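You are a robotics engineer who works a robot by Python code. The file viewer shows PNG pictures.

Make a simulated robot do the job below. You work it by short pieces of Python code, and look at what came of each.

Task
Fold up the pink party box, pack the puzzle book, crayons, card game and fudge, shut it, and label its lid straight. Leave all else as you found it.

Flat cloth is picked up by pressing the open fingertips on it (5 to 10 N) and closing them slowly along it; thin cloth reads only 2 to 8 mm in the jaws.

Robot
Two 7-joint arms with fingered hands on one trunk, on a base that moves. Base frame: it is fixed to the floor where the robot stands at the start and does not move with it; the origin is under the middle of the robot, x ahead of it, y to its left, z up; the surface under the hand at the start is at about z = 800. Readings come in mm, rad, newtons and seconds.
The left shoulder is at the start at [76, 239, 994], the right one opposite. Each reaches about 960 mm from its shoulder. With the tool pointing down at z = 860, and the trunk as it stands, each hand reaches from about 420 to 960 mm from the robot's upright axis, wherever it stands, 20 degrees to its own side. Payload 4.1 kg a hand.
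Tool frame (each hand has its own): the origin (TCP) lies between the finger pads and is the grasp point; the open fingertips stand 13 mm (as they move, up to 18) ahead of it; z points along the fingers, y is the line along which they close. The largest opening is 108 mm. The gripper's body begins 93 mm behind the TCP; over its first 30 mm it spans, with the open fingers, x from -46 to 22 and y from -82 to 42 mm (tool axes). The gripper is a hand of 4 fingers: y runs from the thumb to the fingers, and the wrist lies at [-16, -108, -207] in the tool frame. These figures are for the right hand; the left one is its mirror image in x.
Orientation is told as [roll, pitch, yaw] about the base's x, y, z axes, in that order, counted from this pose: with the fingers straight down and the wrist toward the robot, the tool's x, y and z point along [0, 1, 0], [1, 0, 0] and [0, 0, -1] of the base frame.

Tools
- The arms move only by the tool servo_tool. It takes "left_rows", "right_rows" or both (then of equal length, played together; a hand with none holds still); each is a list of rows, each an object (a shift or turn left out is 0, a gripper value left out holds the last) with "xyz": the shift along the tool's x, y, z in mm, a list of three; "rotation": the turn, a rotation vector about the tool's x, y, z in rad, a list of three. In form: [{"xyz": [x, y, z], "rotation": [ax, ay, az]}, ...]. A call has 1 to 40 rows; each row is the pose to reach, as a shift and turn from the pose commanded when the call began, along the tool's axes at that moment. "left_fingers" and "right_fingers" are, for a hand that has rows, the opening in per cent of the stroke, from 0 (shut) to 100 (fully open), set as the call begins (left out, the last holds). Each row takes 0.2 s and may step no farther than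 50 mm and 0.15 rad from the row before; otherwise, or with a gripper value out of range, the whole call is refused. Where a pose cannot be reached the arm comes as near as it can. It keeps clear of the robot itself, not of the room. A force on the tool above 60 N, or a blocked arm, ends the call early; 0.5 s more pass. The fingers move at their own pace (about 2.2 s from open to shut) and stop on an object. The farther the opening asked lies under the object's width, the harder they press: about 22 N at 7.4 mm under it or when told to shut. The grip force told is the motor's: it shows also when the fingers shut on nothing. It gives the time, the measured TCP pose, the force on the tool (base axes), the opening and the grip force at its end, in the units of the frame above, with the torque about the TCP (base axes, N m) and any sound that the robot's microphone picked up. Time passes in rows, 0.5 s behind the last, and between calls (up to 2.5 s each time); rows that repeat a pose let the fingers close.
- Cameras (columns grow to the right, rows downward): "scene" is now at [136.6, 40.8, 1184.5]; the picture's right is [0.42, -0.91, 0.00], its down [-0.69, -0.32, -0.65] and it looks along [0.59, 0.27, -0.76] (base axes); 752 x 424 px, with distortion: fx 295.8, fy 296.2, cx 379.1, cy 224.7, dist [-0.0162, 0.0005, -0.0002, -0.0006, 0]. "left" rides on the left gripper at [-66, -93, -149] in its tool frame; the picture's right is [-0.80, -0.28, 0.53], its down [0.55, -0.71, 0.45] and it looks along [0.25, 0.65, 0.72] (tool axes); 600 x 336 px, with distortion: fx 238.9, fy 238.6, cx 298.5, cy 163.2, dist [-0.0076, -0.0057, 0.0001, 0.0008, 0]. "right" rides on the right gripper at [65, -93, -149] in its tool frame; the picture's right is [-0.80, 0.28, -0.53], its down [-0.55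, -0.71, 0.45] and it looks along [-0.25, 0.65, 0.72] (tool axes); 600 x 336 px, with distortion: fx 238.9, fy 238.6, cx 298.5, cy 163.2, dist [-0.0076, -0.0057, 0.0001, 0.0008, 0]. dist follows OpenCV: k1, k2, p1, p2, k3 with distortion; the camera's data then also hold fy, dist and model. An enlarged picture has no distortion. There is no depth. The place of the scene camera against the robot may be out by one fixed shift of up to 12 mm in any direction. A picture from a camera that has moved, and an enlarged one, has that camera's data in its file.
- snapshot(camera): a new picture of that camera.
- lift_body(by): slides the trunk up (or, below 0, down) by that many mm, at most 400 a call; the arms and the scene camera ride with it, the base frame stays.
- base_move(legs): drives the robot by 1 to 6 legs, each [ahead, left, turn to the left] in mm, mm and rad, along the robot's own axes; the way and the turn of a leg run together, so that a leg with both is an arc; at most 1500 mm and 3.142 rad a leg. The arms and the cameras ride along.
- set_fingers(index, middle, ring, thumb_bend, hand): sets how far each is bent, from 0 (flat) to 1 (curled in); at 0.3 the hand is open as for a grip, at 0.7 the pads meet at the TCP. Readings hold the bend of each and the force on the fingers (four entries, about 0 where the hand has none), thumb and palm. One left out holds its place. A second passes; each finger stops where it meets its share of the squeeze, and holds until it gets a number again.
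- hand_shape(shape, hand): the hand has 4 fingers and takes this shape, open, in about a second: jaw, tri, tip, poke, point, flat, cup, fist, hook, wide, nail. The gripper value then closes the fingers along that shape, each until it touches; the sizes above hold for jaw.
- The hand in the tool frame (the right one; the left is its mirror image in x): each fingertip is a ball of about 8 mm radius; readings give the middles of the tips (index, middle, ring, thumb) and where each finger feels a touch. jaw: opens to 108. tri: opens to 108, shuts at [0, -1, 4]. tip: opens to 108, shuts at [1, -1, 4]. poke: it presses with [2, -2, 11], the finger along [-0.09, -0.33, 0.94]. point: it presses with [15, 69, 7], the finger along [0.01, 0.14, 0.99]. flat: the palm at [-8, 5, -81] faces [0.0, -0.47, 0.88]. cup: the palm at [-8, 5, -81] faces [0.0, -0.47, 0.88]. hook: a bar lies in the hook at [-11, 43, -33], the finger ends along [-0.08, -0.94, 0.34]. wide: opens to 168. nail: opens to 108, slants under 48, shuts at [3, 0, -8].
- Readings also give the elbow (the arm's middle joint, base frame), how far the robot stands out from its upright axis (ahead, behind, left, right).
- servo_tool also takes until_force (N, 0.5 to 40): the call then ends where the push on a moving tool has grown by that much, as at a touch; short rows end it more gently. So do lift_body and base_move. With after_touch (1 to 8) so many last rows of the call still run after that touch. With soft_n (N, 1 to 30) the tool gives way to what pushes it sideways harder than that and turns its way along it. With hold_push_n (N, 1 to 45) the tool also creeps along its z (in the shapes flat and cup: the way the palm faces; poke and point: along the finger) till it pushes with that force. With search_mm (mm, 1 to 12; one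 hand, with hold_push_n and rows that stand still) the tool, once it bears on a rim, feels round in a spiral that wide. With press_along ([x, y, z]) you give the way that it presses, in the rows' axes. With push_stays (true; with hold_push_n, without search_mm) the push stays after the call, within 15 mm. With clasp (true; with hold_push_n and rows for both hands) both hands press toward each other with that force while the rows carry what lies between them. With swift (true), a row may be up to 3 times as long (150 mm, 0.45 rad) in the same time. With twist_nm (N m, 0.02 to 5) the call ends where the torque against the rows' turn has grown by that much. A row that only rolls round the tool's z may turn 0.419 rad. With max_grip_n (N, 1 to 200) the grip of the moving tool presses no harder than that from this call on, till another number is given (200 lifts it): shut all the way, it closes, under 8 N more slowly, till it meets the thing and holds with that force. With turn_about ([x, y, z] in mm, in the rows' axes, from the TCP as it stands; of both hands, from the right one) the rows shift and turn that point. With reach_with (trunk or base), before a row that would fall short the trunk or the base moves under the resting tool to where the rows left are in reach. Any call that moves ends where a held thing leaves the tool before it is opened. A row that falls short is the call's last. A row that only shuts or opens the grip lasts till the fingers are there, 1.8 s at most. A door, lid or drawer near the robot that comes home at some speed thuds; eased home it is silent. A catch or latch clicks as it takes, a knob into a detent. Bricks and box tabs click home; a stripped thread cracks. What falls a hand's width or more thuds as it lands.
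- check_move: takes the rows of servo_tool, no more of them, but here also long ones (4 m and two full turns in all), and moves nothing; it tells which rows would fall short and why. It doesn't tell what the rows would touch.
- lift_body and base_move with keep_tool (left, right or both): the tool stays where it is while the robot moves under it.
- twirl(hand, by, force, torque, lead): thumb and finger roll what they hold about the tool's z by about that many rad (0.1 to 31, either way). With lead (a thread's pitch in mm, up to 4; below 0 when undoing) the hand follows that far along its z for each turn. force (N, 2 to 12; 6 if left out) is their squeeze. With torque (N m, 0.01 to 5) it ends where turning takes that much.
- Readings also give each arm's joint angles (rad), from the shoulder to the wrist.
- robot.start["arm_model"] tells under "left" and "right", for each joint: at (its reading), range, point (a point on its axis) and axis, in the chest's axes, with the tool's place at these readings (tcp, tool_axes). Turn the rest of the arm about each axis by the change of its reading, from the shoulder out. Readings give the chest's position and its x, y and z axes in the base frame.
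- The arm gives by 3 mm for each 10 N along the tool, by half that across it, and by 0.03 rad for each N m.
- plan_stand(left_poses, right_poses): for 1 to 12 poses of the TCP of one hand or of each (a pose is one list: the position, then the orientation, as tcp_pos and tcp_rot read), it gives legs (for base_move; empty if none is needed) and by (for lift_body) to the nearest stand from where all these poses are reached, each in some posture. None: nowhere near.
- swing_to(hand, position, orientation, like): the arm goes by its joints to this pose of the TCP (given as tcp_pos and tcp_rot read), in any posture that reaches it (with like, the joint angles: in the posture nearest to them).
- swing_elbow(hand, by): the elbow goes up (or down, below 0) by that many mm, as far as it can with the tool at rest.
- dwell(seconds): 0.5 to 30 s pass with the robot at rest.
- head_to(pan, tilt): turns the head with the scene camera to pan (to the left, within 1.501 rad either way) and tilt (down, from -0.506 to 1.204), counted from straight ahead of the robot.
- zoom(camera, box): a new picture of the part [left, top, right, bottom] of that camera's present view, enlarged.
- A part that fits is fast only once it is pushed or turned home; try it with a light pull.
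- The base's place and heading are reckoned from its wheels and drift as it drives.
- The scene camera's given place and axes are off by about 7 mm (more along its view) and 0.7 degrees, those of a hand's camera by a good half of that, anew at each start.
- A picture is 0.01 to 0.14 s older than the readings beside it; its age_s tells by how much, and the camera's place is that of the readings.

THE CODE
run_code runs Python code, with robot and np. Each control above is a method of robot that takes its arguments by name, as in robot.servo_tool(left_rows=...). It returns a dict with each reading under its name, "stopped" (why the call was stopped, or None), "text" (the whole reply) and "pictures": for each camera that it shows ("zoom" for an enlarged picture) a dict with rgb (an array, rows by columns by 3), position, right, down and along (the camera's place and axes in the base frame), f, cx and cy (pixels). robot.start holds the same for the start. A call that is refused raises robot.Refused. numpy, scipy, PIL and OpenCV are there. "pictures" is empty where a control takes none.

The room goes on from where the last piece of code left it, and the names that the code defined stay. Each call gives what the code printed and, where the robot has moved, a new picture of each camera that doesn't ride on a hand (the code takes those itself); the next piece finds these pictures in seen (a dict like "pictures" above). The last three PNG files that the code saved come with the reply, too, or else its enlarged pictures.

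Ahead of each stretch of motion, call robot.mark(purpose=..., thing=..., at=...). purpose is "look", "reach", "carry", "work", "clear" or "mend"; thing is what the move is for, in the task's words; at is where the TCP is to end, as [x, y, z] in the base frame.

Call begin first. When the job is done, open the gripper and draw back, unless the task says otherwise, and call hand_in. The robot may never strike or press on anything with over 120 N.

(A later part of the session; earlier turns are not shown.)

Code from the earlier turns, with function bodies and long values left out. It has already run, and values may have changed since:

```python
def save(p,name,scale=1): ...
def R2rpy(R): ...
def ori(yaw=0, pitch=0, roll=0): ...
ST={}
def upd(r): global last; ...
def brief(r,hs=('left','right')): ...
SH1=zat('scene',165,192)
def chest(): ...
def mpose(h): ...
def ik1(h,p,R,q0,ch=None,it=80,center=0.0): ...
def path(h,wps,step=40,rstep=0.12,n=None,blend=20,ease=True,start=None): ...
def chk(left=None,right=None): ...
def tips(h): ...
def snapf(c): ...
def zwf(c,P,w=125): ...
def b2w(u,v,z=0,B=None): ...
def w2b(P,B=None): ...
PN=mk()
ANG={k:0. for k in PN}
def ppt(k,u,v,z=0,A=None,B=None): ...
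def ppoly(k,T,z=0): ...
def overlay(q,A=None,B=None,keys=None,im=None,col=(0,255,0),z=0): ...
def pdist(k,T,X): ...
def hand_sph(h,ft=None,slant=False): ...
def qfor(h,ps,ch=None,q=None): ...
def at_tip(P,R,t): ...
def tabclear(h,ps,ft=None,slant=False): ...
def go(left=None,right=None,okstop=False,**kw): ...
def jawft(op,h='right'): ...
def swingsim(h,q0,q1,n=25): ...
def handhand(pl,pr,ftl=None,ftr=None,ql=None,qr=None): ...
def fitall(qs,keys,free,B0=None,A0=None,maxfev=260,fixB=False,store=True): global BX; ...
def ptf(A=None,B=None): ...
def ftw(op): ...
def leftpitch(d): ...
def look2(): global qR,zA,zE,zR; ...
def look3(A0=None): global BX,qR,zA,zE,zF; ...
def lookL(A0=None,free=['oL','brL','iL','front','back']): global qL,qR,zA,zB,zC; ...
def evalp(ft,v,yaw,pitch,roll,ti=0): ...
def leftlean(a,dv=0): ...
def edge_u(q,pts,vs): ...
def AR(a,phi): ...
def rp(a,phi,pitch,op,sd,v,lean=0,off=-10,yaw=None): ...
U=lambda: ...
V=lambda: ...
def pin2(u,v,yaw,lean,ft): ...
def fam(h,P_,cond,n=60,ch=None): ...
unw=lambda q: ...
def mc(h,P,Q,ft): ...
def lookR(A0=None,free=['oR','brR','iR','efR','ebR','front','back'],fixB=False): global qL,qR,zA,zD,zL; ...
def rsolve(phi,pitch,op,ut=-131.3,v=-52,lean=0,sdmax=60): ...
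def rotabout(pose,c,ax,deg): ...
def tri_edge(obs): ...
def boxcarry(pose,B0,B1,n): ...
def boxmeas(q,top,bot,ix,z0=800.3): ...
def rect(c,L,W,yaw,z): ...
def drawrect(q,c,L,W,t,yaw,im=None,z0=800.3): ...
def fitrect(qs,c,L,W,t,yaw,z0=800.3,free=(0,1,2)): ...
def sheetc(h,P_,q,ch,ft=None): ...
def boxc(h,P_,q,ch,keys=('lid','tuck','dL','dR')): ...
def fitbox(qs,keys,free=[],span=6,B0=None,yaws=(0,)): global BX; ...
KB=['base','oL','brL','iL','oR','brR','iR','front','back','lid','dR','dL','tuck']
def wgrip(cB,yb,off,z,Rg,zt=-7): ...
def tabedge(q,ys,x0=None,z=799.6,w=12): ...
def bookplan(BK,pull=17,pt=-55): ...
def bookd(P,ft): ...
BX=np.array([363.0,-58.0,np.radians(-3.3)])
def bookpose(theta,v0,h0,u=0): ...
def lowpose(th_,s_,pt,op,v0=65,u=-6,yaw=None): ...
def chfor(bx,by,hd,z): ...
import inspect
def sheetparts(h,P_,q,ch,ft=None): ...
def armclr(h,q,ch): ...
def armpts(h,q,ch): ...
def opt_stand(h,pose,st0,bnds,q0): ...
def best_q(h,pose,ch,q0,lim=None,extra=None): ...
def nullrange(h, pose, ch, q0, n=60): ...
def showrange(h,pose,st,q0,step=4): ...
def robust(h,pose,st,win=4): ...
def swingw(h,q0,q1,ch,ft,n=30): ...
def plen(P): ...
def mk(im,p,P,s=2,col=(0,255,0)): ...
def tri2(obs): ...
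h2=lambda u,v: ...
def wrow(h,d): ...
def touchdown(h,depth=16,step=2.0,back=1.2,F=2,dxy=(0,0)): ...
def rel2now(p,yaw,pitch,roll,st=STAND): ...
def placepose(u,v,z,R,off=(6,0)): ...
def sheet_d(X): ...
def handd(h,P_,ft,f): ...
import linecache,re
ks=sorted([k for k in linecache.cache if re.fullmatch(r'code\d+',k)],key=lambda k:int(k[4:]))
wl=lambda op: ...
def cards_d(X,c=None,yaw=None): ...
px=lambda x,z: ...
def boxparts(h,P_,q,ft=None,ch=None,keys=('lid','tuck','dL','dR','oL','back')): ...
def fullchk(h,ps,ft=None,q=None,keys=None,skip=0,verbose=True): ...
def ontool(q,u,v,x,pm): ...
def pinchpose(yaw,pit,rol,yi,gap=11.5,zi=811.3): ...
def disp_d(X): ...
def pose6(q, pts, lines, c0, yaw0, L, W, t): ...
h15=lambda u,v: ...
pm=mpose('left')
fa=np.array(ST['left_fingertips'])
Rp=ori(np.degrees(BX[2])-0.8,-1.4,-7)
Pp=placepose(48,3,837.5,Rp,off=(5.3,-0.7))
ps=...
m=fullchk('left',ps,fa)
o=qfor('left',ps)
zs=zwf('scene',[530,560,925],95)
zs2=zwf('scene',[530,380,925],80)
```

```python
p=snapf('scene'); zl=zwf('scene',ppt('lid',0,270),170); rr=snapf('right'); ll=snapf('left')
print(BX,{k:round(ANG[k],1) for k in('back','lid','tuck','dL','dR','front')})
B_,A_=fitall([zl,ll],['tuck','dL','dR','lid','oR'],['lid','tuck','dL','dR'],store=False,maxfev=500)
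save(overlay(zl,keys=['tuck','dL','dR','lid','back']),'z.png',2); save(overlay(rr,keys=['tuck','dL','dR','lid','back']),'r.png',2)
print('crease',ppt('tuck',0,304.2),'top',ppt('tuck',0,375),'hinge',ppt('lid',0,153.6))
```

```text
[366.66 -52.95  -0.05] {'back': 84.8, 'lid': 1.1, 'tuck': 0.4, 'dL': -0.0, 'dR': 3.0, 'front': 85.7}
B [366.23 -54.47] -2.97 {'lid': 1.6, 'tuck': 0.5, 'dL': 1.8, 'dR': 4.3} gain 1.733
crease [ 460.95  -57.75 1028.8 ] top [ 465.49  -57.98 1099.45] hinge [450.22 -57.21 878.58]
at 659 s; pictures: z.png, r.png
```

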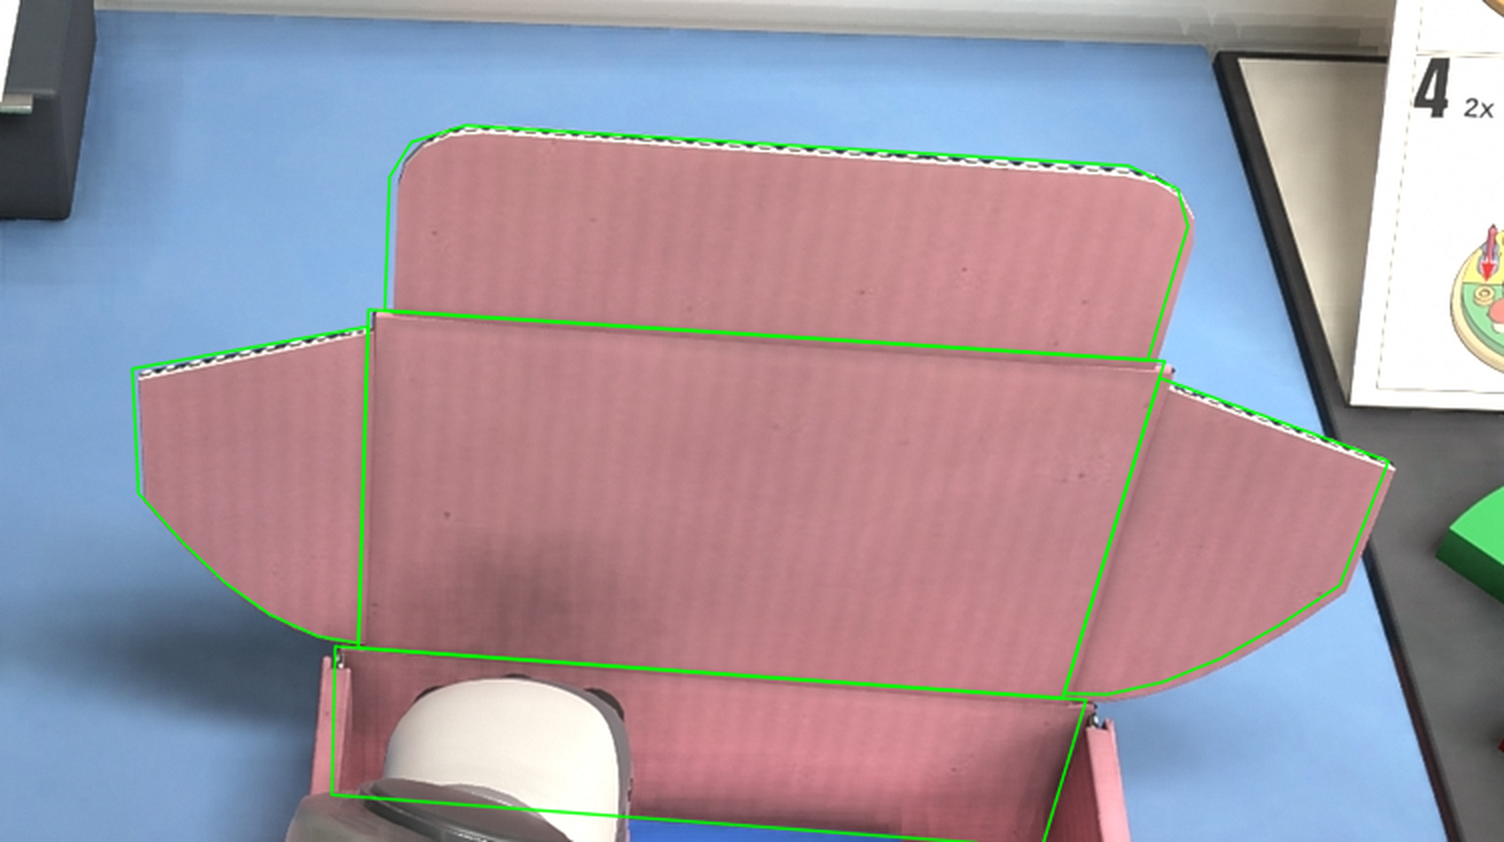

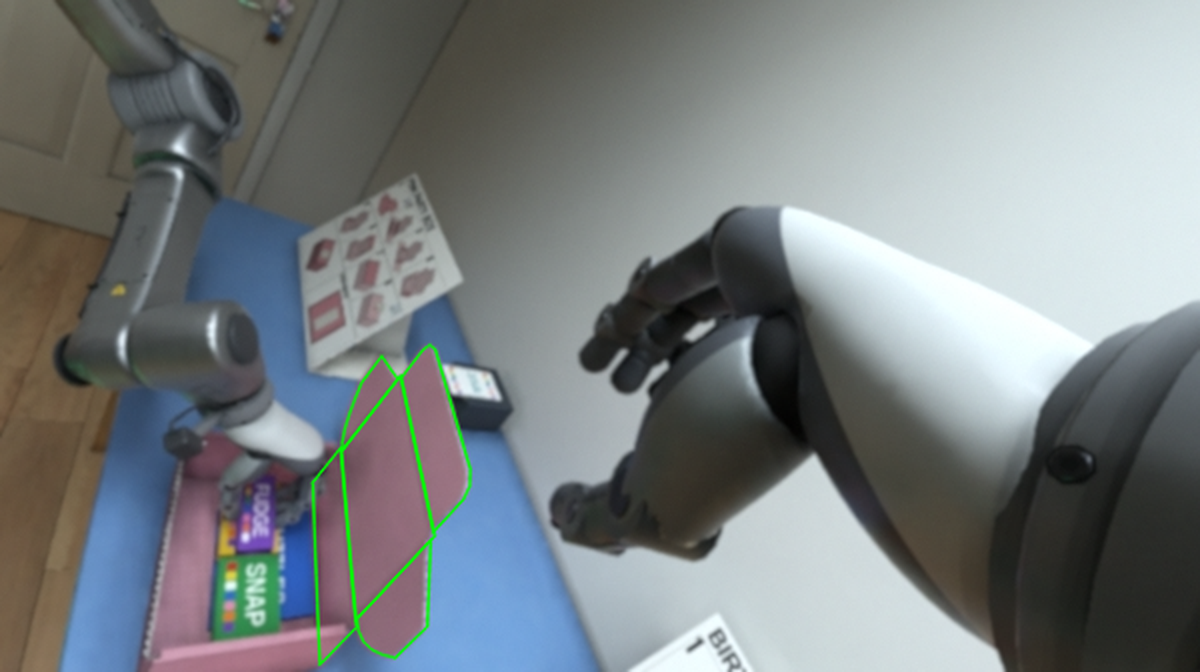

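```python
BX=np.array([366.4,-53.7,np.radians(-2.95)]); ANG.update(lid=1.4,tuck=0.5,dL=1.0,dR=3.5)
yb=np.degrees(BX[2]); C_t=ppt('tuck',0,304.2); Uv=U()
Rt0=ori(yb,-5,0); TP=ppt('tuck',0,304.2+54); G0=at_tip(TP,Rt0,np.array([0,0,3.5]))
def tuckpose(th,lead=0):
    P_=rotabout((TP,Rt0),C_t,Uv,-th); R_=rotabout((TP,Rt0),C_t,Uv,-(th+lead))[1]; return at_tip(P_[0],R_,np.array([0,0,3.5]))
pre=(G0[0]-Rt0[:,2]*45,Rt0)
psR=path('right',[(np.array([440,-110,1190.]),ori(10,-10,0)),pre],step=40,blend=50)
arc=[tuckpose(t,-8*t/105) for t in np.linspace(0,105,15)[1:]]
o=qfor('right',psR+[G0]+arc)
for i,(P_,k) in enumerate(zip(psR+[G0]+arc,o)):
    if i%2==0 or i>len(o)-3: print(i,P_[0].round(0),np.degrees(R2rpy(P_[1])).round(0),k[0].round(2),round(k[1],3),k[2].round(0))
fullchk('right',psR,jawft(35))
```

```text
0 [ 342. -280. 1314.] [  0. -27.  52.] [ 1.57  1.99 -1.83  2.12 -0.2   0.5   1.72] 0.0 [ -71. -561. 1497.]
2 [ 363. -244. 1288.] [  1. -23.  43.] [ 1.55  1.89 -1.79  2.15 -0.58  0.28  2.21] 0.0 [ -32. -560. 1497.]
4 [ 388. -200. 1256.] [  2. -19.  32.] [ 2.24  1.61 -2.54  2.11 -1.1   0.07  2.97] 0.048 [  43. -520. 1562.]
6 [ 415. -154. 1222.] [  1. -14.  21.] [ 2.14  1.38 -2.54  2.05 -0.86 -0.07  2.97] 0.229 [ 118. -473. 1580.]
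8 [ 438. -110. 1187.] [  0. -10.  10.] [ 2.06  1.17 -2.54  2.01 -0.6  -0.2   2.97] 0.361 [ 179. -424. 1579.]
10 [ 453.  -74. 1149.] [ 0. -7.  1.] [ 2.09  0.83 -2.47  2.23  0.48 -0.84  2.4 ] 0.0 [ 242. -308. 1595.]
12 [ 463.  -59. 1086.] [-0. -5. -3.] [ 1.95  0.71 -2.44  2.13  0.5  -0.89  2.48] 0.0 [ 277. -276. 1547.]
14 [ 448.  -58. 1085.] [  0. -19.  -3.] [ 1.87  0.67 -2.45  2.22  0.25 -1.25  2.66] 0.0 [ 290. -272. 1515.]
16 [ 434.  -57. 1080.] [  0. -33.  -3.] [ 1.77  0.57 -2.5   2.25  0.1  -1.62  2.78] 0.0 [ 307. -249. 1468.]
18 [ 422.  -57. 1072.] [  0. -47.  -3.] [ 1.62  0.47 -2.54  2.19 -0.01 -1.97  2.82] 0.0 [ 316. -231. 1402.]
20 [ 412.  -56. 1060.] [  0. -60.  -3.] [ 1.06  0.65 -2.05  1.95 -0.69 -1.97  2.2 ] 0.0 [ 250. -344. 1229.]
22 [ 405.  -56. 1047.] [  0. -74.  -3.] [ 0.89  0.6  -1.95  1.72 -1.   -1.98  2.16] 0.0 [ 217. -342. 1172.]
24 [ 403.  -56. 1032.] [  0. -88.  -3.] [ 0.76  0.53 -1.84  1.44 -1.26 -1.98  2.21] 0.0 [ 188. -328. 1128.]
25 [ 403.  -56. 1025.] [180. -85. 177.] [ 0.7   0.49 -1.77  1.29 -1.39 -1.98  2.26] 0.0 [ 172. -317. 1107.]
26 [ 404.  -56. 1017.] [180. -78. 177.] [ 0.64  0.44 -1.66  1.12 -1.53 -1.98  2.33] 0.0 [ 155. -303. 1087.]
   right 12 err 0.361 mg 0.0 [(27, 'tuck', 'index_tip', 11), (91, 'lid', 'thumb_tip', 11), (131, 'dR', 'ring_tip', 11), (140, 'dL', 'index_tip', 11), (238, 'back', 'thumb_tip', 11)] q [ 2.06  0.75 -2.44  2.18  0.58 -0.86  2.44]
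at 659 s; pictures: none, as the robot has not moved
```

```python
def sgn(h): return 1 if h=='left' else -1
def paddle(h,th,beta=0,psi=25,pit=-75,s=92,ov=20,ft=None,A=None):
    # index finger crossing the dust flap's outer edge; ov = tip's overlap past the edge
    k='dL' if h=='left' else 'dR'; sg=sgn(h); AA={**(A or {}),k:th,'lid':(A or ANG).get('lid',ANG['lid'])+beta}
    E=ppt(k,sg*177.7,153.6+s,0,AA); R=ori(yb-sg*psi,pit,0); tip=(jawft(4,h) if ft is None else ft)[0]
    f=R@np.array([0,-0.38,0.925]); n=np.cross([0,0,1.],f); n/=np.linalg.norm(n); n*=np.sign(n@U())*sg
    return at_tip(E+n*9.5+f*ov,R,tip)
poses={'tuck0':('right',G0),'tuckE':('right',tuckpose(105,-8)),'padL0':('left',paddle('left',0,psi=30)),'padR0':('right',paddle('right',0,psi=30)),'padL1':('left',paddle('left',95,psi=12)),'padR1':('right',paddle('right',95,psi=12)),'padL2':('left',paddle('left',95,35,psi=12)),'padR2':('right',paddle('right',95,35,psi=12))}
for k,(h,P_) in poses.items(): print(k,P_[0].round(0))
qd=np.array([0.3,0.3,-0.6,1.6,0,-1.0,1.2])
for bx,by in[(-165,44),(-230,-40)]:
  for z in(1120,1200,1280):
    ch=chfor(bx,by,1.4,z); print(bx,by,z)
    for k,(h,P_) in poses.items():
        q,e,pts,mg=ik1(h,*P_,qd,ch,center=0.5); print('    ',k,q.round(2),round(e,3),round(mg,2),pts[3].round(0))
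```

```text
tuck0 [ 463.  -59. 1086.]
tuckE [ 404.  -56. 1017.]
padL0 [483. 130. 950.]
padR0 [ 464. -248.  950.]
padL1 [408.  65. 954.]
padR1 [ 396. -176.  954.]
padL2 [364.  67. 901.]
padR2 [ 352. -173.  901.]
-165 44 1120
     tuck0 [ 1.79  1.07 -1.45  2.19  1.16 -1.42  1.65] 0.0 0.29 [ 225. -394. 1284.]
     tuckE [ 0.38  0.55 -0.86  1.89 -1.81 -1.17  1.88] 0.0 0.59 [  84. -359.  816.]
     padL0 [ 0.21  0.27 -0.38  1.84 -0.65  0.08  1.03] 0.0 0.64 [ 13. 372. 764.]
     padR0 [ 0.01  0.54 -0.06  1.89 -0.42  0.26  1.05] 0.0 0.6 [ -49. -390.  791.]
     padL1 [ 0.22  0.31 -0.76  1.99 -1.38 -0.61  1.54] 0.0 0.5 [  8. 378. 764.]
     padR1 [-0.15  0.22 -0.12  2.14 -1.21 -0.06  1.4 ] 0.0 0.34 [-115. -276.  745.]
     padL2 [ 0.15  0.41 -0.87  1.97 -1.59 -0.72  1.78] 0.0 0.51 [-22. 414. 768.]
     padR2 [-0.34 -0.01 -0.1   2.15 -0.87  0.18  0.89] 0.0 0.33 [-186. -186.  748.]
-165 44 1200
     tuck0 [ 1.59  1.02 -1.43  2.23  0.95 -1.44  1.71] 0.0 0.25 [ 245. -399. 1298.]
     tuckE [ 0.37  0.55 -0.97  1.71 -1.9  -1.33  2.04] 0.0 0.65 [  76. -360.  892.]
     padL0 [ 0.13  0.15 -0.33  1.68 -0.56  0.29  0.81] 0.0 0.52 [-20. 331. 828.]
     padR0 [-0.03  0.41 -0.04  1.71 -0.44  0.46  0.94] 0.0 0.77 [ -63. -346.  847.]
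     padL1 [ 0.27  0.44 -0.92  1.81 -1.61 -0.78  1.94] 0.0 0.67 [ 24. 422. 864.]
     padR1 [-0.24 -0.03 -0.08  2.02 -0.72  0.21  0.73] 0.0 0.35 [-147. -183.  820.]
     padL2 [ 0.26  0.51 -1.09  1.77 -1.7  -0.96  2.05] 0.0 0.71 [ 14. 444. 871.]
     padR2 [-0.38 -0.04 -0.14  2.   -0.45  0.34  0.42] 0.0 0.34 [-202. -175.  833.]
-165 44 1280
     tuck0 [ 1.29  0.93 -1.32  2.21  0.72 -1.52  1.67] 0.0 0.27 [ 253. -400. 1277.]
     tuckE [ 0.36  0.5  -1.04  1.48 -1.96 -1.47  2.2 ] 0.0 0.5 [  71. -343.  961.]
     padL0 [ 0.1   0.1  -0.33  1.49 -0.4   0.48  0.58] 0.0 0.48 [-32. 314. 904.]
     padR0 [-0.03  0.32 -0.03  1.5  -0.41  0.65  0.8 ] 0.0 0.69 [ -63. -315.  916.]
     padL1 [ 0.36  0.49 -1.13  1.6  -1.69 -1.01  2.18] 0.0 0.79 [ 53. 435. 961.]
     padR1 [-0.27 -0.03 -0.1   1.86 -0.37  0.37  0.34] 0.0 0.34 [-159. -179.  902.]
     padL2 [ 0.33  0.5  -1.25  1.53 -1.75 -1.15  2.26] 0.0 0.72 [ 37. 436. 955.]
     padR2 [-0.37 -0.   -0.16  1.8  -0.2   0.51  0.17] 0.0 0.37 [-200. -186.  912.]
-230 -40 1120
     tuck0 [ 1.81  0.8  -1.46  1.87  1.15 -1.4   1.59] 0.0 0.58 [ 209. -388. 1277.]
     tuckE [ 0.59  0.37 -0.94  1.61 -1.77 -1.23  1.88] 0.0 0.74 [  91. -365.  830.]
     padL0 [ 0.32  0.4  -0.3   1.65 -0.4   0.22  0.95] 0.0 0.77 [-11. 335. 795.]
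     padR0 [ 0.2   0.4  -0.17  1.76 -0.52  0.17  1.02] 0.0 0.72 [ -41. -417.  779.]
     padL1 [ 0.12  0.1  -0.29  1.88 -1.34 -0.08  1.45] 0.0 0.47 [-86. 228. 746.]
     padR1 [ 0.11  0.35 -0.41  1.97 -1.38 -0.4   1.61] 0.0 0.51 [ -77. -393.  761.]
     padL2 [-0.09 -0.09 -0.28  1.94 -0.83  0.1   0.74] 0.0 0.28 [-166.  155.  739.]
     padR2 [ 0.07  0.55 -0.61  1.97 -1.59 -0.65  1.93] 0.0 0.52 [ -94. -462.  787.]
-230 -40 1200
     tuck0 [ 1.59  0.75 -1.39  1.91  0.95 -1.46  1.63] 0.0 0.52 [ 228. -394. 1276.]
     tuckE [ 0.56  0.35 -1.02  1.42 -1.85 -1.36  2.05] 0.0 0.62 [  79. -360.  900.]
     padL0 [ 0.27  0.29 -0.25  1.48 -0.41  0.42  0.84] 0.0 0.66 [-30. 298. 854.]
     padR0 [ 0.14  0.27 -0.11  1.59 -0.52  0.38  0.88] 0.0 0.64 [ -61. -372.  838.]
     padL1 [-0.   -0.12 -0.24  1.79 -0.6   0.15  0.5 ] 0.0 0.25 [-132.  146.  822.]
     padR1 [ 0.2   0.62 -0.71  1.8  -1.61 -0.75  2.09] 0.0 0.68 [ -45. -477.  888.]
     padL2 [-0.14 -0.11 -0.3   1.81 -0.36  0.25  0.24] 0.0 0.27 [-186.  149.  821.]
     padR2 [ 0.19  0.69 -0.9   1.77 -1.67 -0.95  2.19] 0.0 0.71 [ -54. -498.  900.]
-230 -40 1280
     tuck0 [ 1.33  0.66 -1.27  1.88  0.71 -1.53  1.57] 0.0 0.45 [ 230. -392. 1252.]
     tuckE [ 0.54  0.3  -1.08  1.18 -1.9  -1.49  2.22] 0.0 0.49 [  69. -339.  968.]
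     padL0 [ 0.26  0.22 -0.23  1.26 -0.35  0.61  0.68] 0.0 0.59 [-34. 272. 926.]
     padR0 [ 0.13  0.2  -0.09  1.39 -0.43  0.57  0.7 ] 0.0 0.57 [ -67. -347.  912.]
     padL1 [-0.03 -0.1  -0.27  1.65 -0.21  0.3   0.11] 0.0 0.27 [-144.  153.  900.]
     padR1 [ 0.31  0.68 -0.98  1.59 -1.66 -1.    2.31] 0.0 0.66 [ -12. -489.  989.]
     padL2 [-0.14 -0.06 -0.33  1.62 -0.08  0.43 -0.01] 0.0 0.31 [-185.  167.  899.]
     padR2 [ 0.28  0.67 -1.1   1.53 -1.72 -1.15  2.38] 0.0 0.6 [ -26. -488.  982.]
at 659 s; pictures: none, as the robot has not moved
```

```python
c0,cR0=chest(); chL=(c0-[0,0,170],cR0)
pm=mpose('left'); WL=(np.array([425,175,955.]),ori(yb-32,-68,0))
psL=[pm,pm,pm]+path('left',[(pm[0]+[-3,0,85],pm[1]),(np.array([370,90,950.]),ori(-15,-30,-3)),WL],step=40,blend=30)
fullchk('left',psL,jawft(45,'left')); qL=qfor('left',psL)[-1][0]
for dz in np.linspace(0,170,6)[1:]: qL,e,pts,mg=ik1('left',*WL,qL,(c0-[0,0,dz],cR0))
print('L after',qL.round(2),pts[3].round(0))
qR0=np.array(ST['right_joint angles'])
for q0 in([1.7,1.1,-1.45,2.2,1.0,-1.4,1.7],[1.95,1.0,-1.9,2.2,0.9,-1.1,2.0],[1.4,1.1,-1.0,2.2,1.1,-1.7,1.4]):
    qp,e,pts,mg=ik1('right',*pre,np.array(q0),chL); dev,sink,P,Q=swingsim('right',qR0,qp); L_,A_=plen(P)
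    o=qfor('right',[G0]+arc,ch=chL,q=qp)
    print(qp.round(2),round(mg,2),'elb',pts[3].round(0),'dev',round(dev),'sink',round(sink),round(L_),round(A_),'arc end',o[-1][0].round(2),o[-1][2].round(0),'mg',round(min(k[3] for k in o),2),'dq',np.abs(np.diff([k[0] for k in o],axis=0)).max().round(2))
```

```text
left 19 err 0.0 mg 0.06 [(25, 'back', 'ring', 2), (26, 'iL', 'ring', 2), (26, 'lid', 'ring', 2), (31, 'front', 'thumb', 0), (32, 'dL', 'middle_tip', 14)] q [ 0.74  0.82 -1.69  1.35 -1.72 -1.17  2.92]
L after [ 0.89  1.1  -1.61  1.84 -1.52 -0.99  2.7 ] [ 135.  579. 1111.]
[ 1.71  1.05 -1.45  2.23  1.07 -1.43  1.7 ] 0.25 elb [ 237. -398. 1340.] dev 122 sink 0 402 78 arc end [ 0.92  0.66 -1.74  1.7  -1.43 -1.98  1.98] [ 223. -357. 1022.] mg 0.0 dq 0.29
[ 2.07  1.04 -1.91  2.23  1.11 -1.13  1.84] 0.25 elb [ 205. -369. 1433.] dev 97 sink 0 372 78 arc end [ 0.92  0.66 -1.74  1.7  -1.43 -1.98  1.98] [ 223. -357. 1022.] mg 0.0 dq 0.42
[ 1.4   0.94 -1.06  2.21  0.98 -1.71  1.55] 0.27 elb [ 261. -393. 1243.] dev 136 sink 0 426 80 arc end [ 0.92  0.66 -1.74  1.7  -1.43 -1.98  1.98] [ 223. -357. 1022.] mg 0.0 dq 0.21
at 659 s; pictures: none, as the robot has not moved
```

```python
def fingerpts(h,ft):
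    S=[s for s in hand_sph(h,ft) if s[2] in('index','index_tip')]; A=np.array([s[0] for s in S]); 
    A=np.vstack([A[i]+(A[i+1]-A[i])*t for i in range(len(A)-1) for t in(0,.33,.66)]+[A[-1]]); return A
def paddle(h,th,beta=0,psi=25,pit=-70,s=92,ov=20,ft=None,A=None,gap=0,rad=8.2):
    k='dL' if h=='left' else 'dR'; sg=sgn(h); AA={**(A or {}),k:th}; AA['lid']=AA.get('lid',ANG['lid'])+beta; T_=ptf(AA)
    E=ppt(k,sg*177.7,153.6+s,0,AA); R=ori(yb-sg*psi,pit,0); ft=jawft(4,h) if ft is None else ft; FP=fingerpts(h,ft); tip=FP[-1]
    f=R@np.array([0,-0.38,0.925]); n=np.cross([0,0,1.],f); n/=np.linalg.norm(n); n*=np.sign(n@U())*sg
    off=25.
    for _ in range(12):
        P_=at_tip(E+n*off+f*ov,R,tip); d=pdist(k,T_,P_[0]+FP@R.T).min()-rad-gap; off-=d
    return at_tip(E+n*off+f*ov,R,tip)
def padpath(h,**kw):
    ths=[4,10,18,27,37,47,57,67,76,84,90,95]
    return [paddle(h,t,psi=np.interp(t,[0,35,95],[30,14,12]),**kw) for t in ths]
for rol in(0,20):
    Rt0=ori(yb,-5,rol); TP=ppt('tuck',0,304.2+52); G0=at_tip(TP,Rt0,np.array([0,0,3.5])); pre=(G0[0]+[2,0,48],Rt0); arc=[tuckpose(t,-10*t/105) for t in np.linspace(0,105,15)[1:]]
    qp,e,pts,mg=ik1('right',*pre,np.array([1.4,1.1,-1.0,2.2,1.1,-1.7,1.4]),chL); dev,sink,P,Q=swingsim('right',qR0,qp); L_,A_=plen(P)
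    o=qfor('right',[G0]+arc,ch=chL,q=qp)
    print(rol,qp.round(2),round(mg,2),'elb',pts[3].round(0),'dev',round(dev),'sink',round(sink),round(L_),round(A_),'arc end',o[-1][0].round(2),o[-1][2].round(0),'mg',round(min(k[3] for k in o),2),'dq',np.abs(np.diff([k[0] for k in o],axis=0)).max().round(2))
    for pit in(-60,-70):
        PR=padpath('right',pit=pit)+[paddle('right',95,b,psi=12,pit=pit) for b in(12,24,35)]; PL=padpath('left',pit=pit)+[paddle('left',95,b,psi=12,pit=pit) for b in(12,24,35)]
        back=[tuckpose(t,-10*t/105) for t in(90,75,60,48)]
        tr=path('right',[(np.array([370,-200,1040.]),ori(15,-60,5)),(np.array([410,-285,965.]),PR[0][1]),PR[0]],start=back[-1])
        oR=qfor('right',back+tr+PR,ch=chL,q=o[-1][0]); oL=qfor('left',PL,ch=chL,q=qL)
        print('  pit',pit,'R',oR[-len(PR)][0].round(2),oR[-1][0].round(2),round(min(k[3] for k in oR[4:]),2),'L',oL[0][0].round(2),oL[-1][0].round(2),round(min(k[3] for k in oL),2))
```

```text
0 [ 1.41  0.93 -1.06  2.19  0.97 -1.7   1.54] 0.28 elb [ 262. -392. 1243.] dev 136 sink 0 428 81 arc end [ 0.93  0.67 -1.75  1.73 -1.39 -1.98  1.97] [ 226. -358. 1027.] mg 0.0 dq 0.2
  pit -60 R [ 0.7   1.41 -1.4   1.8  -1.55 -0.85  2.91] [ 0.44  1.16 -1.46  2.1  -1.27 -1.3   2.18] 0.02 L [ 0.94  0.98 -1.57  1.8  -1.23 -0.86  2.47] [ 0.71  0.67 -1.65  1.98 -1.09 -1.42  1.91] 0.44
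  pit -70 R [ 0.79  1.34 -1.59  1.7  -1.58 -1.12  2.95] [ 0.54  1.11 -1.6   1.97 -1.4  -1.48  2.3 ] 0.0 L [ 0.9   0.92 -1.56  1.69 -1.42 -1.    2.61] [ 0.64  0.64 -1.59  1.85 -1.31 -1.4   2.02] 0.36
20 [ 1.21  1.05 -0.91  2.26  0.94 -1.4   1.62] 0.23 elb [ 223. -445. 1204.] dev 115 sink 0 391 75 arc end [ 0.59  0.82 -1.26  1.76 -1.78 -1.36  2.32] [ 130. -432.  982.] mg 0.04 dq 0.21
  pit -60 R [ 0.35  1.33 -0.9   1.79 -1.7  -0.61  2.93] [ 0.06  1.03 -0.96  2.09 -1.36 -0.97  2.07] 0.0 L [ 0.94  0.98 -1.57  1.8  -1.23 -0.86  2.47] [ 0.71  0.67 -1.65  1.98 -1.09 -1.42  1.91] 0.44
  pit -70 R [ 0.82  1.34 -1.62  1.7  -1.57 -1.14  2.95] [ 0.56  1.11 -1.64  1.97 -1.39 -1.5   2.3 ] 0.0 L [ 0.9   0.92 -1.56  1.69 -1.42 -1.    2.61] [ 0.64  0.64 -1.59  1.85 -1.31 -1.4   2.02] 0.36
at 659 s; pictures: none, as the robot has not moved
```

```python
Rt0=ori(yb,-5,12); TP=ppt('tuck',0,304.2+52); G0=at_tip(TP,Rt0,np.array([0,0,3.5])); pre=(G0[0]+[2,0,50],Rt0); arc=[tuckpose(t,-10*t/105) for t in np.linspace(0,105,15)[1:]]
qp,e,pts,mg=ik1('right',*pre,np.array([1.3,1.0,-0.95,2.2,0.95,-1.5,1.6]),chL); dev,sink,P,Q=swingsim('right',qR0,qp)
o=qfor('right',[G0]+arc,ch=chL,q=qp); print(qp.round(2),dev,sink,'arc end',o[-1][0].round(2),[round(k[3],2) for k in o])
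WL=(np.array([425,178,960.]),ori(yb-28,-64,0))
psL=[pm,pm,pm]+path('left',[(pm[0]+[-3,0,85],pm[1]),(np.array([370,90,950.]),ori(-15,-30,-3)),WL],step=40,blend=30)
m=fullchk('left',psL,jawft(45,'left'))
if m>10 and 'every row is in reach' in chk(left=psL):
    robot.mark(purpose='clear',thing='fudge',at=WL[0].round().tolist())
    go(left=psL,lf=44,max_grip_n=200,okstop=True,minc=-22)
    robot.mark(purpose='reach',thing='pink party box (tuck flap)',at=G0[0].round().tolist())
    r=upd(robot.swing_to(hand='right',position=(pre[0]+[0,0,170]).tolist(),orientation=[float(x) for x in R2rpy(pre[1])],like=qp.tolist())); brief(r,('right',)); print(ST['right_joint angles'],ST['chest position'])
    save(zwf('scene',b2w(0,0,30),150),'z.png',1.3)
```

```text
[ 1.3   1.01 -0.97  2.24  0.96 -1.52  1.59] 124.58313172967664 0.0 arc end [ 0.78  0.78 -1.55  1.75 -1.58 -1.66  2.14] [0.23, 0.15, 0.09, 0.06, 0.04, 0.04, 0.06, 0.1, 0.16, 0.23, 0.32, 0.41, 0.41, 0.37, 0.32]
   left 18 err 0.0 mg 0.19 [(25, 'back', 'ring', 2), (26, 'iL', 'ring', 2), (26, 'lid', 'ring', 2), (31, 'front', 'thumb', 0), (32, 'oL', 'ring', 0)] q [ 0.73  0.85 -1.67  1.45 -1.61 -1.11  2.79]
every row is in reach
left fingertips at the last pose, as now bent (base frame): [[431.0, 163.0, 976.0], [441.0, 179.0, 977.0], [447.0, 196.0, 978.0], [419.0, 184.0, 935.0]]
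t=664.5 stopped=None
 left: p=[426.2 177.9 958.2] rpy=[  0.1 -64.3 -31.1] F=[-0.3, -0.2, 0.0] M=[0.02, -0.01, 0.02] w=45.3 g=0.0 ff=[0.1, 0.0, 0.0, 0.0, 0.1, 0.0]
t=667.5 stopped=None
 right: p=[ 464.9  -60.8 1304.5] rpy=[12.  -5.  -2.8] F=[-0.9, 0.2, -1.0] M=[0.02, 0.0, -0.02] w=49.0 g=0.0 ff=[0.0, 0.0, 0.1, 0.0, 0.0, 0.1]
[1.267, 1.016, -0.93, 2.251, 0.958, -1.534, 1.573] [-158.1, 45.7, 1375.0]
at 667 s; pictures: scene, z.png
```

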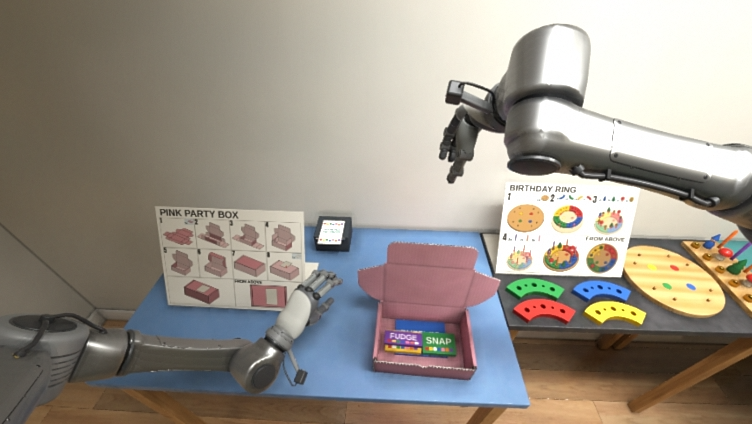

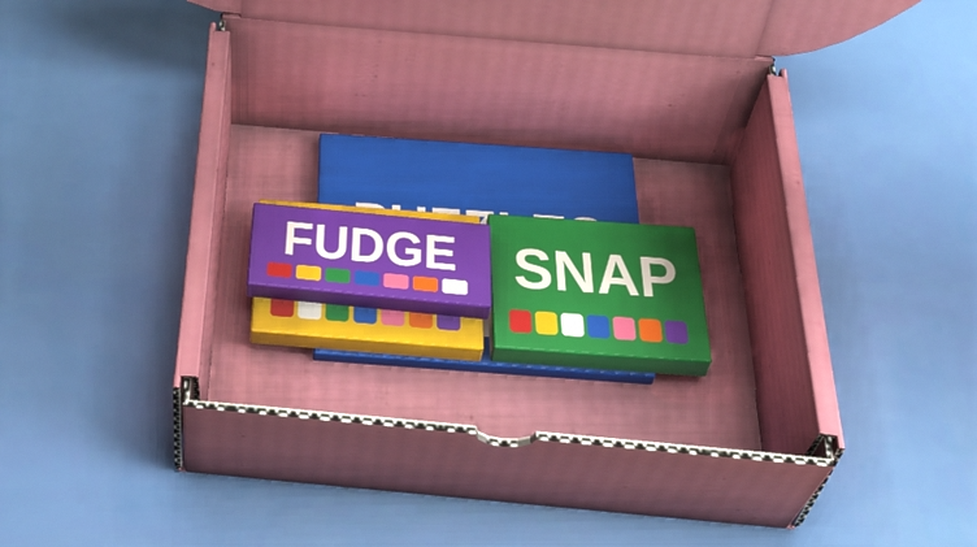

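```python
r=upd(robot.lift_body(by=-165,keep_tool='left')); brief(r); print(ST['left_joint angles'],ST['right_joint angles'],ST['chest position'])
t=chk(right=path('right',[G0],n=3)+arc)
rr=snapf('right'); ll=snapf('left'); zl=zwf('scene',ppt('lid',0,270),260)
B_,A_=fitall([zl,ll,rr],['tuck','dL','dR','lid','oL'],['lid','tuck','dL','dR'],store=False,maxfev=500)
save(overlay(rr,keys=['tuck','dL','dR','lid','back']),'r.png',2); save(overlay(ll,keys=['tuck','dL','dR','lid','back','oL','front']),'l.png',2)
```

```text
t=670.6 stopped=None
 left: p=[426.  179.9 959.1] rpy=[  0.1 -64.2 -31.3] F=[-0.1, 0.1, -0.2] M=[0.01, 0.0, -0.01] w=45.3 g=0.0 ff=[0.0, 0.0, 0.0, 0.0, 0.0, 0.1]
 right: p=[ 464.8  -60.1 1139.4] rpy=[11.7 -4.9 -2.8] F=[0.7, -0.7, 0.3] M=[0.0, -0.01, -0.01] w=49.0 g=0.1 ff=[0.0, 0.0, 0.0, 0.0, 0.0, 0.0]
[0.895, 1.105, -1.627, 1.911, -1.367, -0.991, 2.541] [1.272, 1.014, -0.932, 2.25, 0.96, -1.538, 1.571] [-159.9, 42.6, 1209.4]
every row is in reach
right fingertips at the last pose, as now bent (base frame): [[403.0, -45.0, 1049.0], [405.0, -63.0, 1050.0], [404.0, -82.0, 1051.0], [415.0, -58.0, 986.0]]
B [366.32 -53.7 ] -3.06 {'lid': 1.7, 'tuck': 0.7, 'dL': 1.4, 'dR': 3.9} gain 1.036
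at 671 s; pictures: scene, r.png, l.png
```

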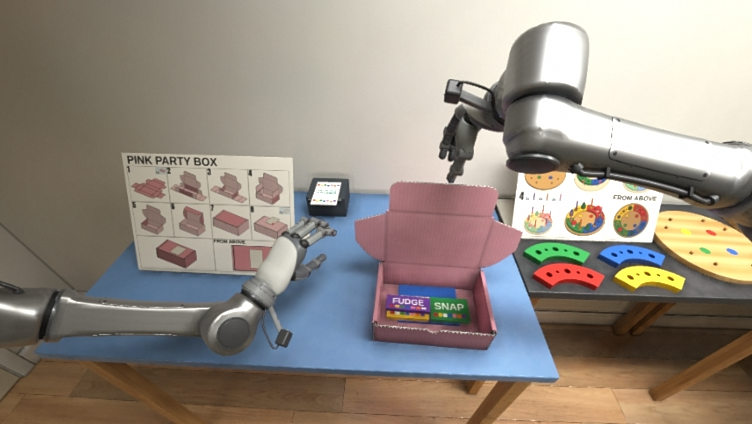

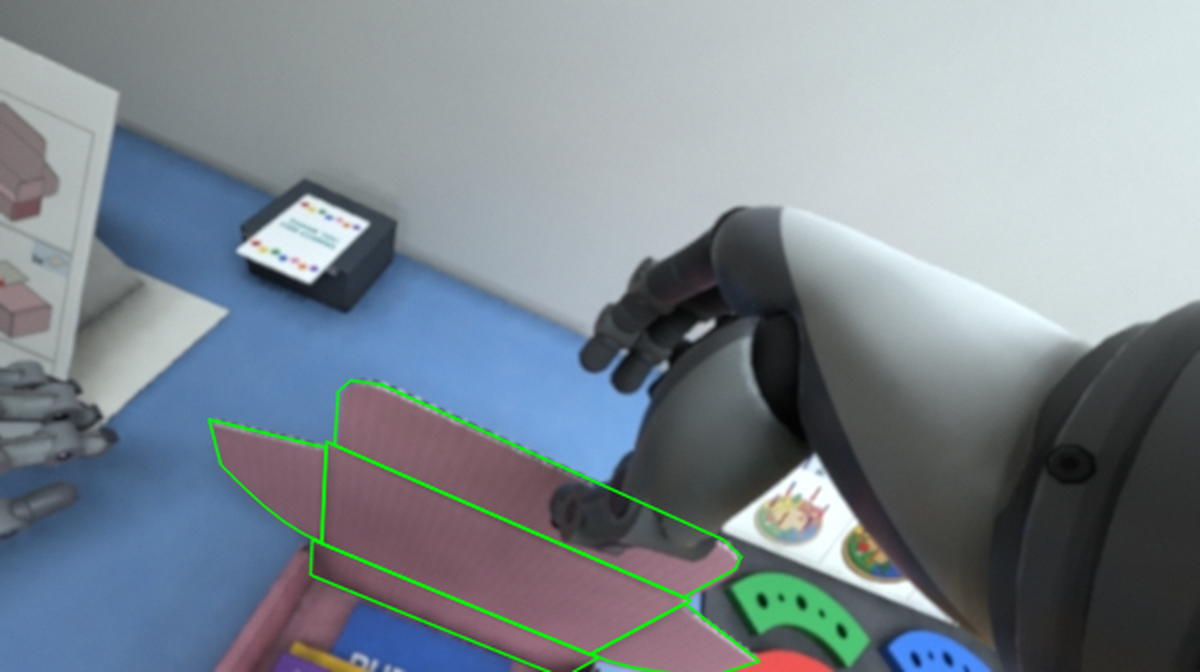

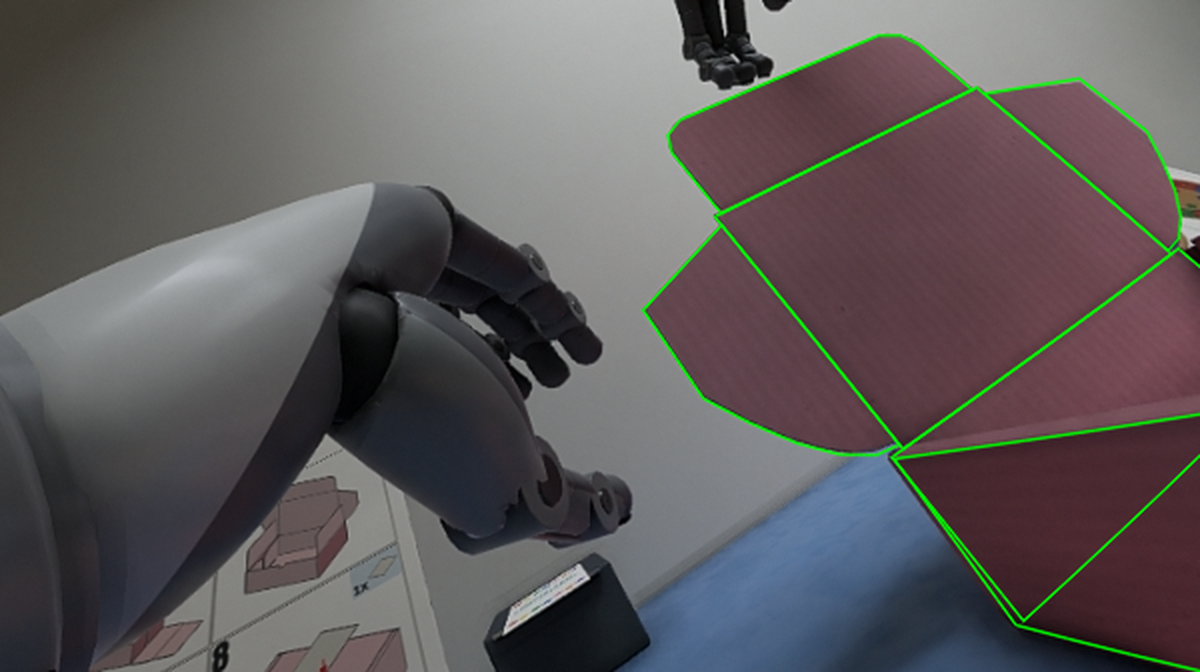

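```python
BX=B_; ANG.update({k:float(v) for k,v in A_.items()}); yb=np.degrees(BX[2]); C_t=ppt('tuck',0,304.2); Uv=U()
Rt0=ori(yb,-5,12); TP=ppt('tuck',0,304.2+52); G0=at_tip(TP,Rt0,np.array([0,0,3.5]))
ps=path('right',[G0],n=4); pl=mpose('left')
go(right=ps,left=[pl]*4,rf=22,lf=4,quiet=True)
r=go(right=[G0]*4,rf=0,max_grip_n=12); print(ST['right_fingertips'])
robot.mark(purpose='work',thing='pink party box (fold the tuck flap)',at=tuckpose(105,-10)[0].round().tolist())
arc=[tuckpose(t,-10*t/105) for t in(4,10,17,24,31,38,45,52)]
r=go(right=arc,okstop=True); print(ST['right_joint angles'])
ll=snapf('left'); zl=zwf('scene',ppt('lid',0,270),260)
B_,A_=fitall([zl,ll],['tuck','dL','dR','lid','oL'],['lid','tuck'],A0={'tuck':50},store=False,maxfev=400)
save(overlay(ll,A=A_,B=B_,keys=['tuck','dL','dR','lid','back','oL','front']),'l.png',2)
```

```text
t=673.7 stopped=None
 right: p=[ 461.4  -59.8 1084.6] rpy=[11.7 -4.9 -2.9] F=[0.2, 0.1, 0.7] M=[-0.02, -0.01, 0.02] w=0.0 g=2.4 ff=[0.7, 0.6, 0.5, 0.1, 1.3, 0.1]
  >left_mean force: [0.2, -0.09, -0.02]
  >right_mean force: [0.21, 0.0, 0.04]
  >right_touch: [[9.5, -0.8, 3.9], [-9.1, -1.7, 4.0], [-28.2, -0.9, -1.0], [0.2, -3.9, 4.9]]
[[8.9, 6.3, 5.7], [-8.9, 6.4, 5.0], [-27.4, 4.9, 0.0], [-0.6, -12.5, 4.0]]
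t=675.8 stopped=None
 right: p=[ 414.2  -56.7 1067.4] rpy=[ 12.7 -52.5  -3.2] F=[-1.2, -1.6, 11.7] M=[-0.07, -0.06, 0.05] w=0.6 g=12.1 ff=[8.3, 5.2, 3.6, 0.0, 10.9, 0.0]
  >right_touch: [[9.3, 2.7, 4.1], [-9.2, 2.9, 2.8], [-27.3, 1.8, -0.2], [0.7, -0.6, 3.3]]
[0.855, 0.93, -1.353, 2.389, -0.588, -1.525, 1.761]
B [365.73 -54.6 ] -2.95 {'lid': 5.2, 'tuck': 49.6} gain 1.46
at 676 s; pictures: scene, l.png
```

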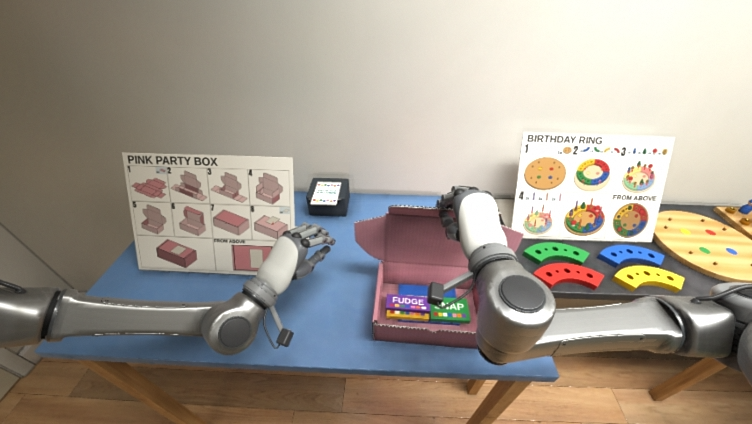

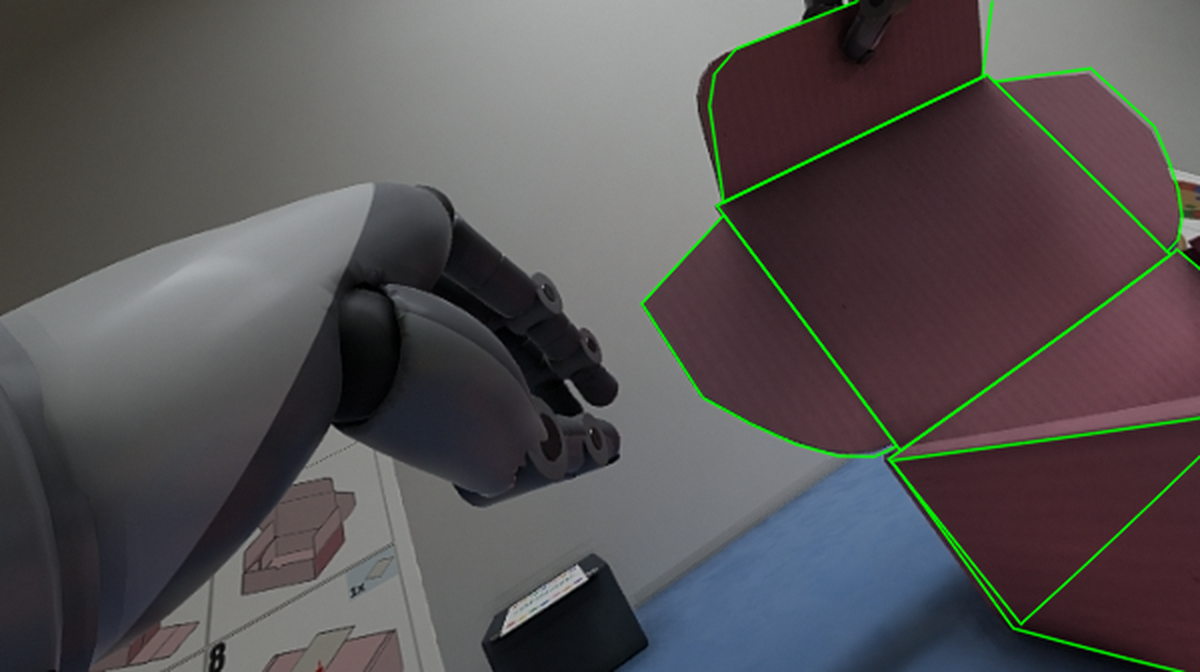

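```python
B_,A_=fitall([zl,ll],['tuck','dL','dR','lid','oL'],['lid','tuck'],B0=B_,A0={'tuck':43,'lid':5},store=False,maxfev=400)
save(overlay(ll,A=A_,B=B_,keys=['tuck','dL','dR','lid','back','oL','front']),'l.png',2)
Tt=ptf(A_,B_)['tuck']; print('tips on tuck',((tips('right')-Tt[1])@Tt[0]-[304.2,0,0]).round(1))
def statics(P,C,H,Mt,Ml,W=3.1):
    # 2D (v,h); positive moments close the box
    A=np.array([[ (P-C)[1],-(P-C)[0]],[(P-H)[1],-(P-H)[0]]])*-1/1000; F=np.linalg.solve(A,[Mt,Ml]); N=W-F[1]
    zmp=(W*10-F[1]*P[0]+F[0]*P[1])/N; return F,zmp,F[0]/N
vh=lambda X,B=None:w2b(X)[1:]+[0,3]
for th in(45,60,75,90,104):
    for be in(3,10,16,22):
        A={'tuck':th,'lid':be}; P=vh(ppt('tuck',0,304.2+50,0,A)); C=vh(ppt('tuck',0,304.2,0,A)); H=vh(ppt('lid',0,153.6,0,A))
        F,z,fr=statics(P,C,H,0.009*min(th,60),0.0095*(be-1)); print(th,be,F.round(1),round(z),round(fr,2),end=' | ')
    print()
```

```text
B [365.55 -54.26] -2.99 {'lid': 5.1, 'tuck': 39.7} gain 1.077
tips on tuck [[ 51.3  10.8  -4.9]
 [ 47.1  -7.7  -4.7]
 [ 46.8 -26.6  -6.1]
 [ 48.5   2.    8.3]]
45 3 [  2.  -14.1] 78 0.12 | 45 10 [  3.3 -13.4] 80 0.2 | 45 16 [  4.2 -12.6] 81 0.27 | 45 22 [  5.  -11.9] 81 0.33 | 
60 3 [  2.9 -14.6] 82 0.16 | 60 10 [  4.2 -13.9] 84 0.25 | 60 16 [  5.2 -13.3] 86 0.32 | 60 22 [  6.1 -12.5] 87 0.39 | 
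75 3 [  3.  -12.2] 83 0.2 | 75 10 [  4.  -11.7] 84 0.27 | 75 16 [  4.8 -11.2] 84 0.34 | 75 22 [  5.6 -10.6] 84 0.41 | 
90 3 [  3.  -10.9] 83 0.22 | 90 10 [  3.9 -10.5] 83 0.29 | 90 16 [  4.6 -10.1] 83 0.35 | 90 22 [ 5.3 -9.7] 82 0.41 | 
104 3 [  3.1 -10.4] 83 0.23 | 104 10 [  3.9 -10.1] 83 0.29 | 104 16 [ 4.6 -9.8] 82 0.35 | 104 22 [ 5.2 -9.5] 82 0.42 |
at 676 s; pictures: l.png
```

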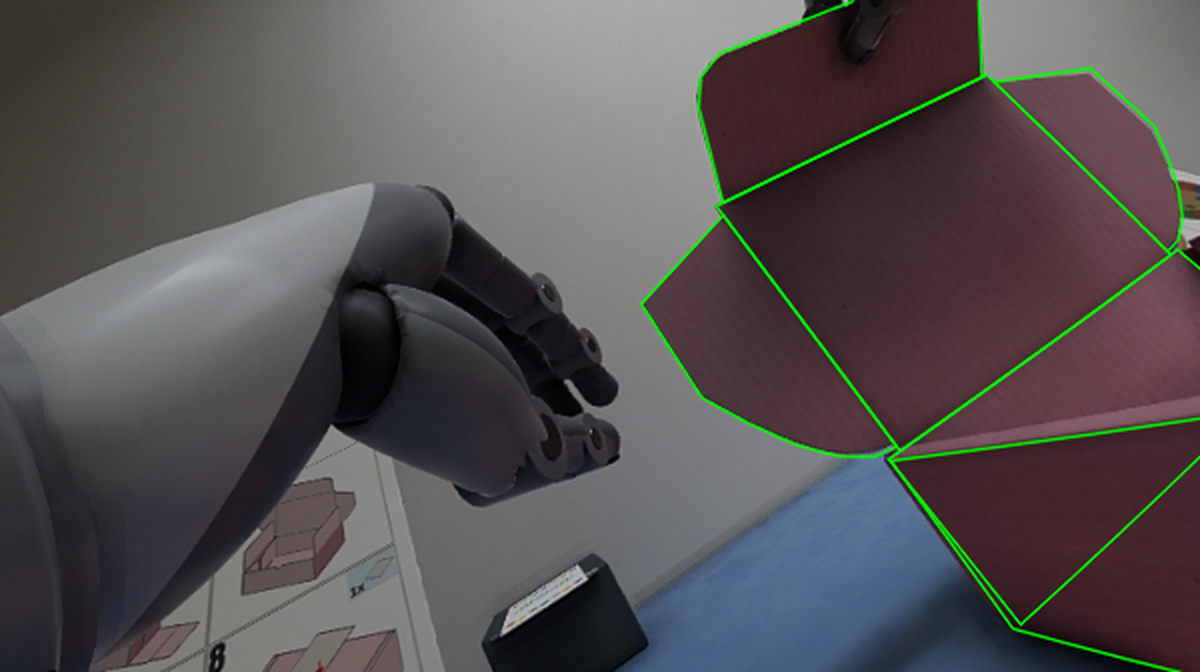

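```python
BX=B_; ANG.update({k:float(v) for k,v in A_.items()}); yb=np.degrees(BX[2])
fl=np.array(ST['left_fingertips']); Rh=ori(yb-30,-48,0); HP=at_tip(b2w(117.3,-52,78.5+8.3),Rh,fl[3]); print(fl,HP[0])
ps=path('left',[(HP[0]+[10,35,40],Rh),(HP[0]+[0,0,9],Rh)],step=36,blend=20)
m=fullchk('left',ps,fl); qe=qfor('left',ps)[-1][0]
for th in(52,80,108): 
    P_=tuckpose(th,-10*th/105); print(handhand(HP,P_,fl,jawft(0),qe,qfor('right',[P_])[0][0]),tabclear('left',[HP]))
if m>5:
    robot.mark(purpose='reach',thing='pink party box (hold it down)',at=HP[0].round().tolist())
    go(left=ps,quiet=True)
    r=upd(robot.servo_tool(left_rows=[wrow('left',[0,0,-2.0*i]) for i in range(1,9)],until_force=1.5)); brief(r); print([w2b(t).round(1) for t in tips('left')])
```

```text
[[ -9.3   9.9   4.1]
 [  9.6  10.5   4.2]
 [ 27.    9.4  -0.3]
 [ -1.  -11.1   2.8]] [324.77  63.52 900.42]
   left 6 err 0.0 mg 0.27 [(10, 'iL', 'thumb_tip', 5), (10, 'oL', 'thumb_tip', 5), (25, 'front', 'thumb_tip', 5), (47, 'dL', 'index_tip', 0), (94, 'lid', 'index_tip', 1)] q [ 0.86  0.86 -1.74  2.16 -0.95 -1.11  1.95]
(116.8, 'palm', 'cam') 81.29999999999995
(74.3, 'palm', 'cam') 81.29999999999995
(62.9, 'index_tip', 'cam') 81.29999999999995
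t=680.2 stopped=stopped in row 7 (left hand): the force on the tool changed by as much as was asked; the commanded pose now lies on the row's line, as far along as the tool got
 left: p=[327.2  61.7 899. ] rpy=[  0.1 -47.8 -32.9] F=[1.6, 0.2, 0.1] M=[-0.01, 0.03, -0.02] w=3.5 g=0.1 ff=[0.0, 0.1, 0.0, 0.0, 0.3, 0.0]
 right: p=[ 415.2  -56.5 1069.2] rpy=[ 12.7 -52.7  -3. ] F=[-0.6, -0.1, 5.9] M=[-0.01, 0.05, 0.04] w=0.1 g=12.4 ff=[7.8, 4.3, 3.1, 0.1, 12.3, 0.0]
  >left_touch: [-, -, -, [-1.5, -15.5, 9.2]]
  >right_touch: [[9.7, 2.3, 4.0], [-9.4, 1.1, 2.8], [-28.2, 0.9, -0.2], [0.8, -1.3, 4.6]]
[array([100.9, -40.6, 100.1]), array([117.1, -30.8, 100.5]), array([134.2, -25.6, 102.7]), array([115. , -48.3,  85.8])]
at 680 s; pictures: scene
```

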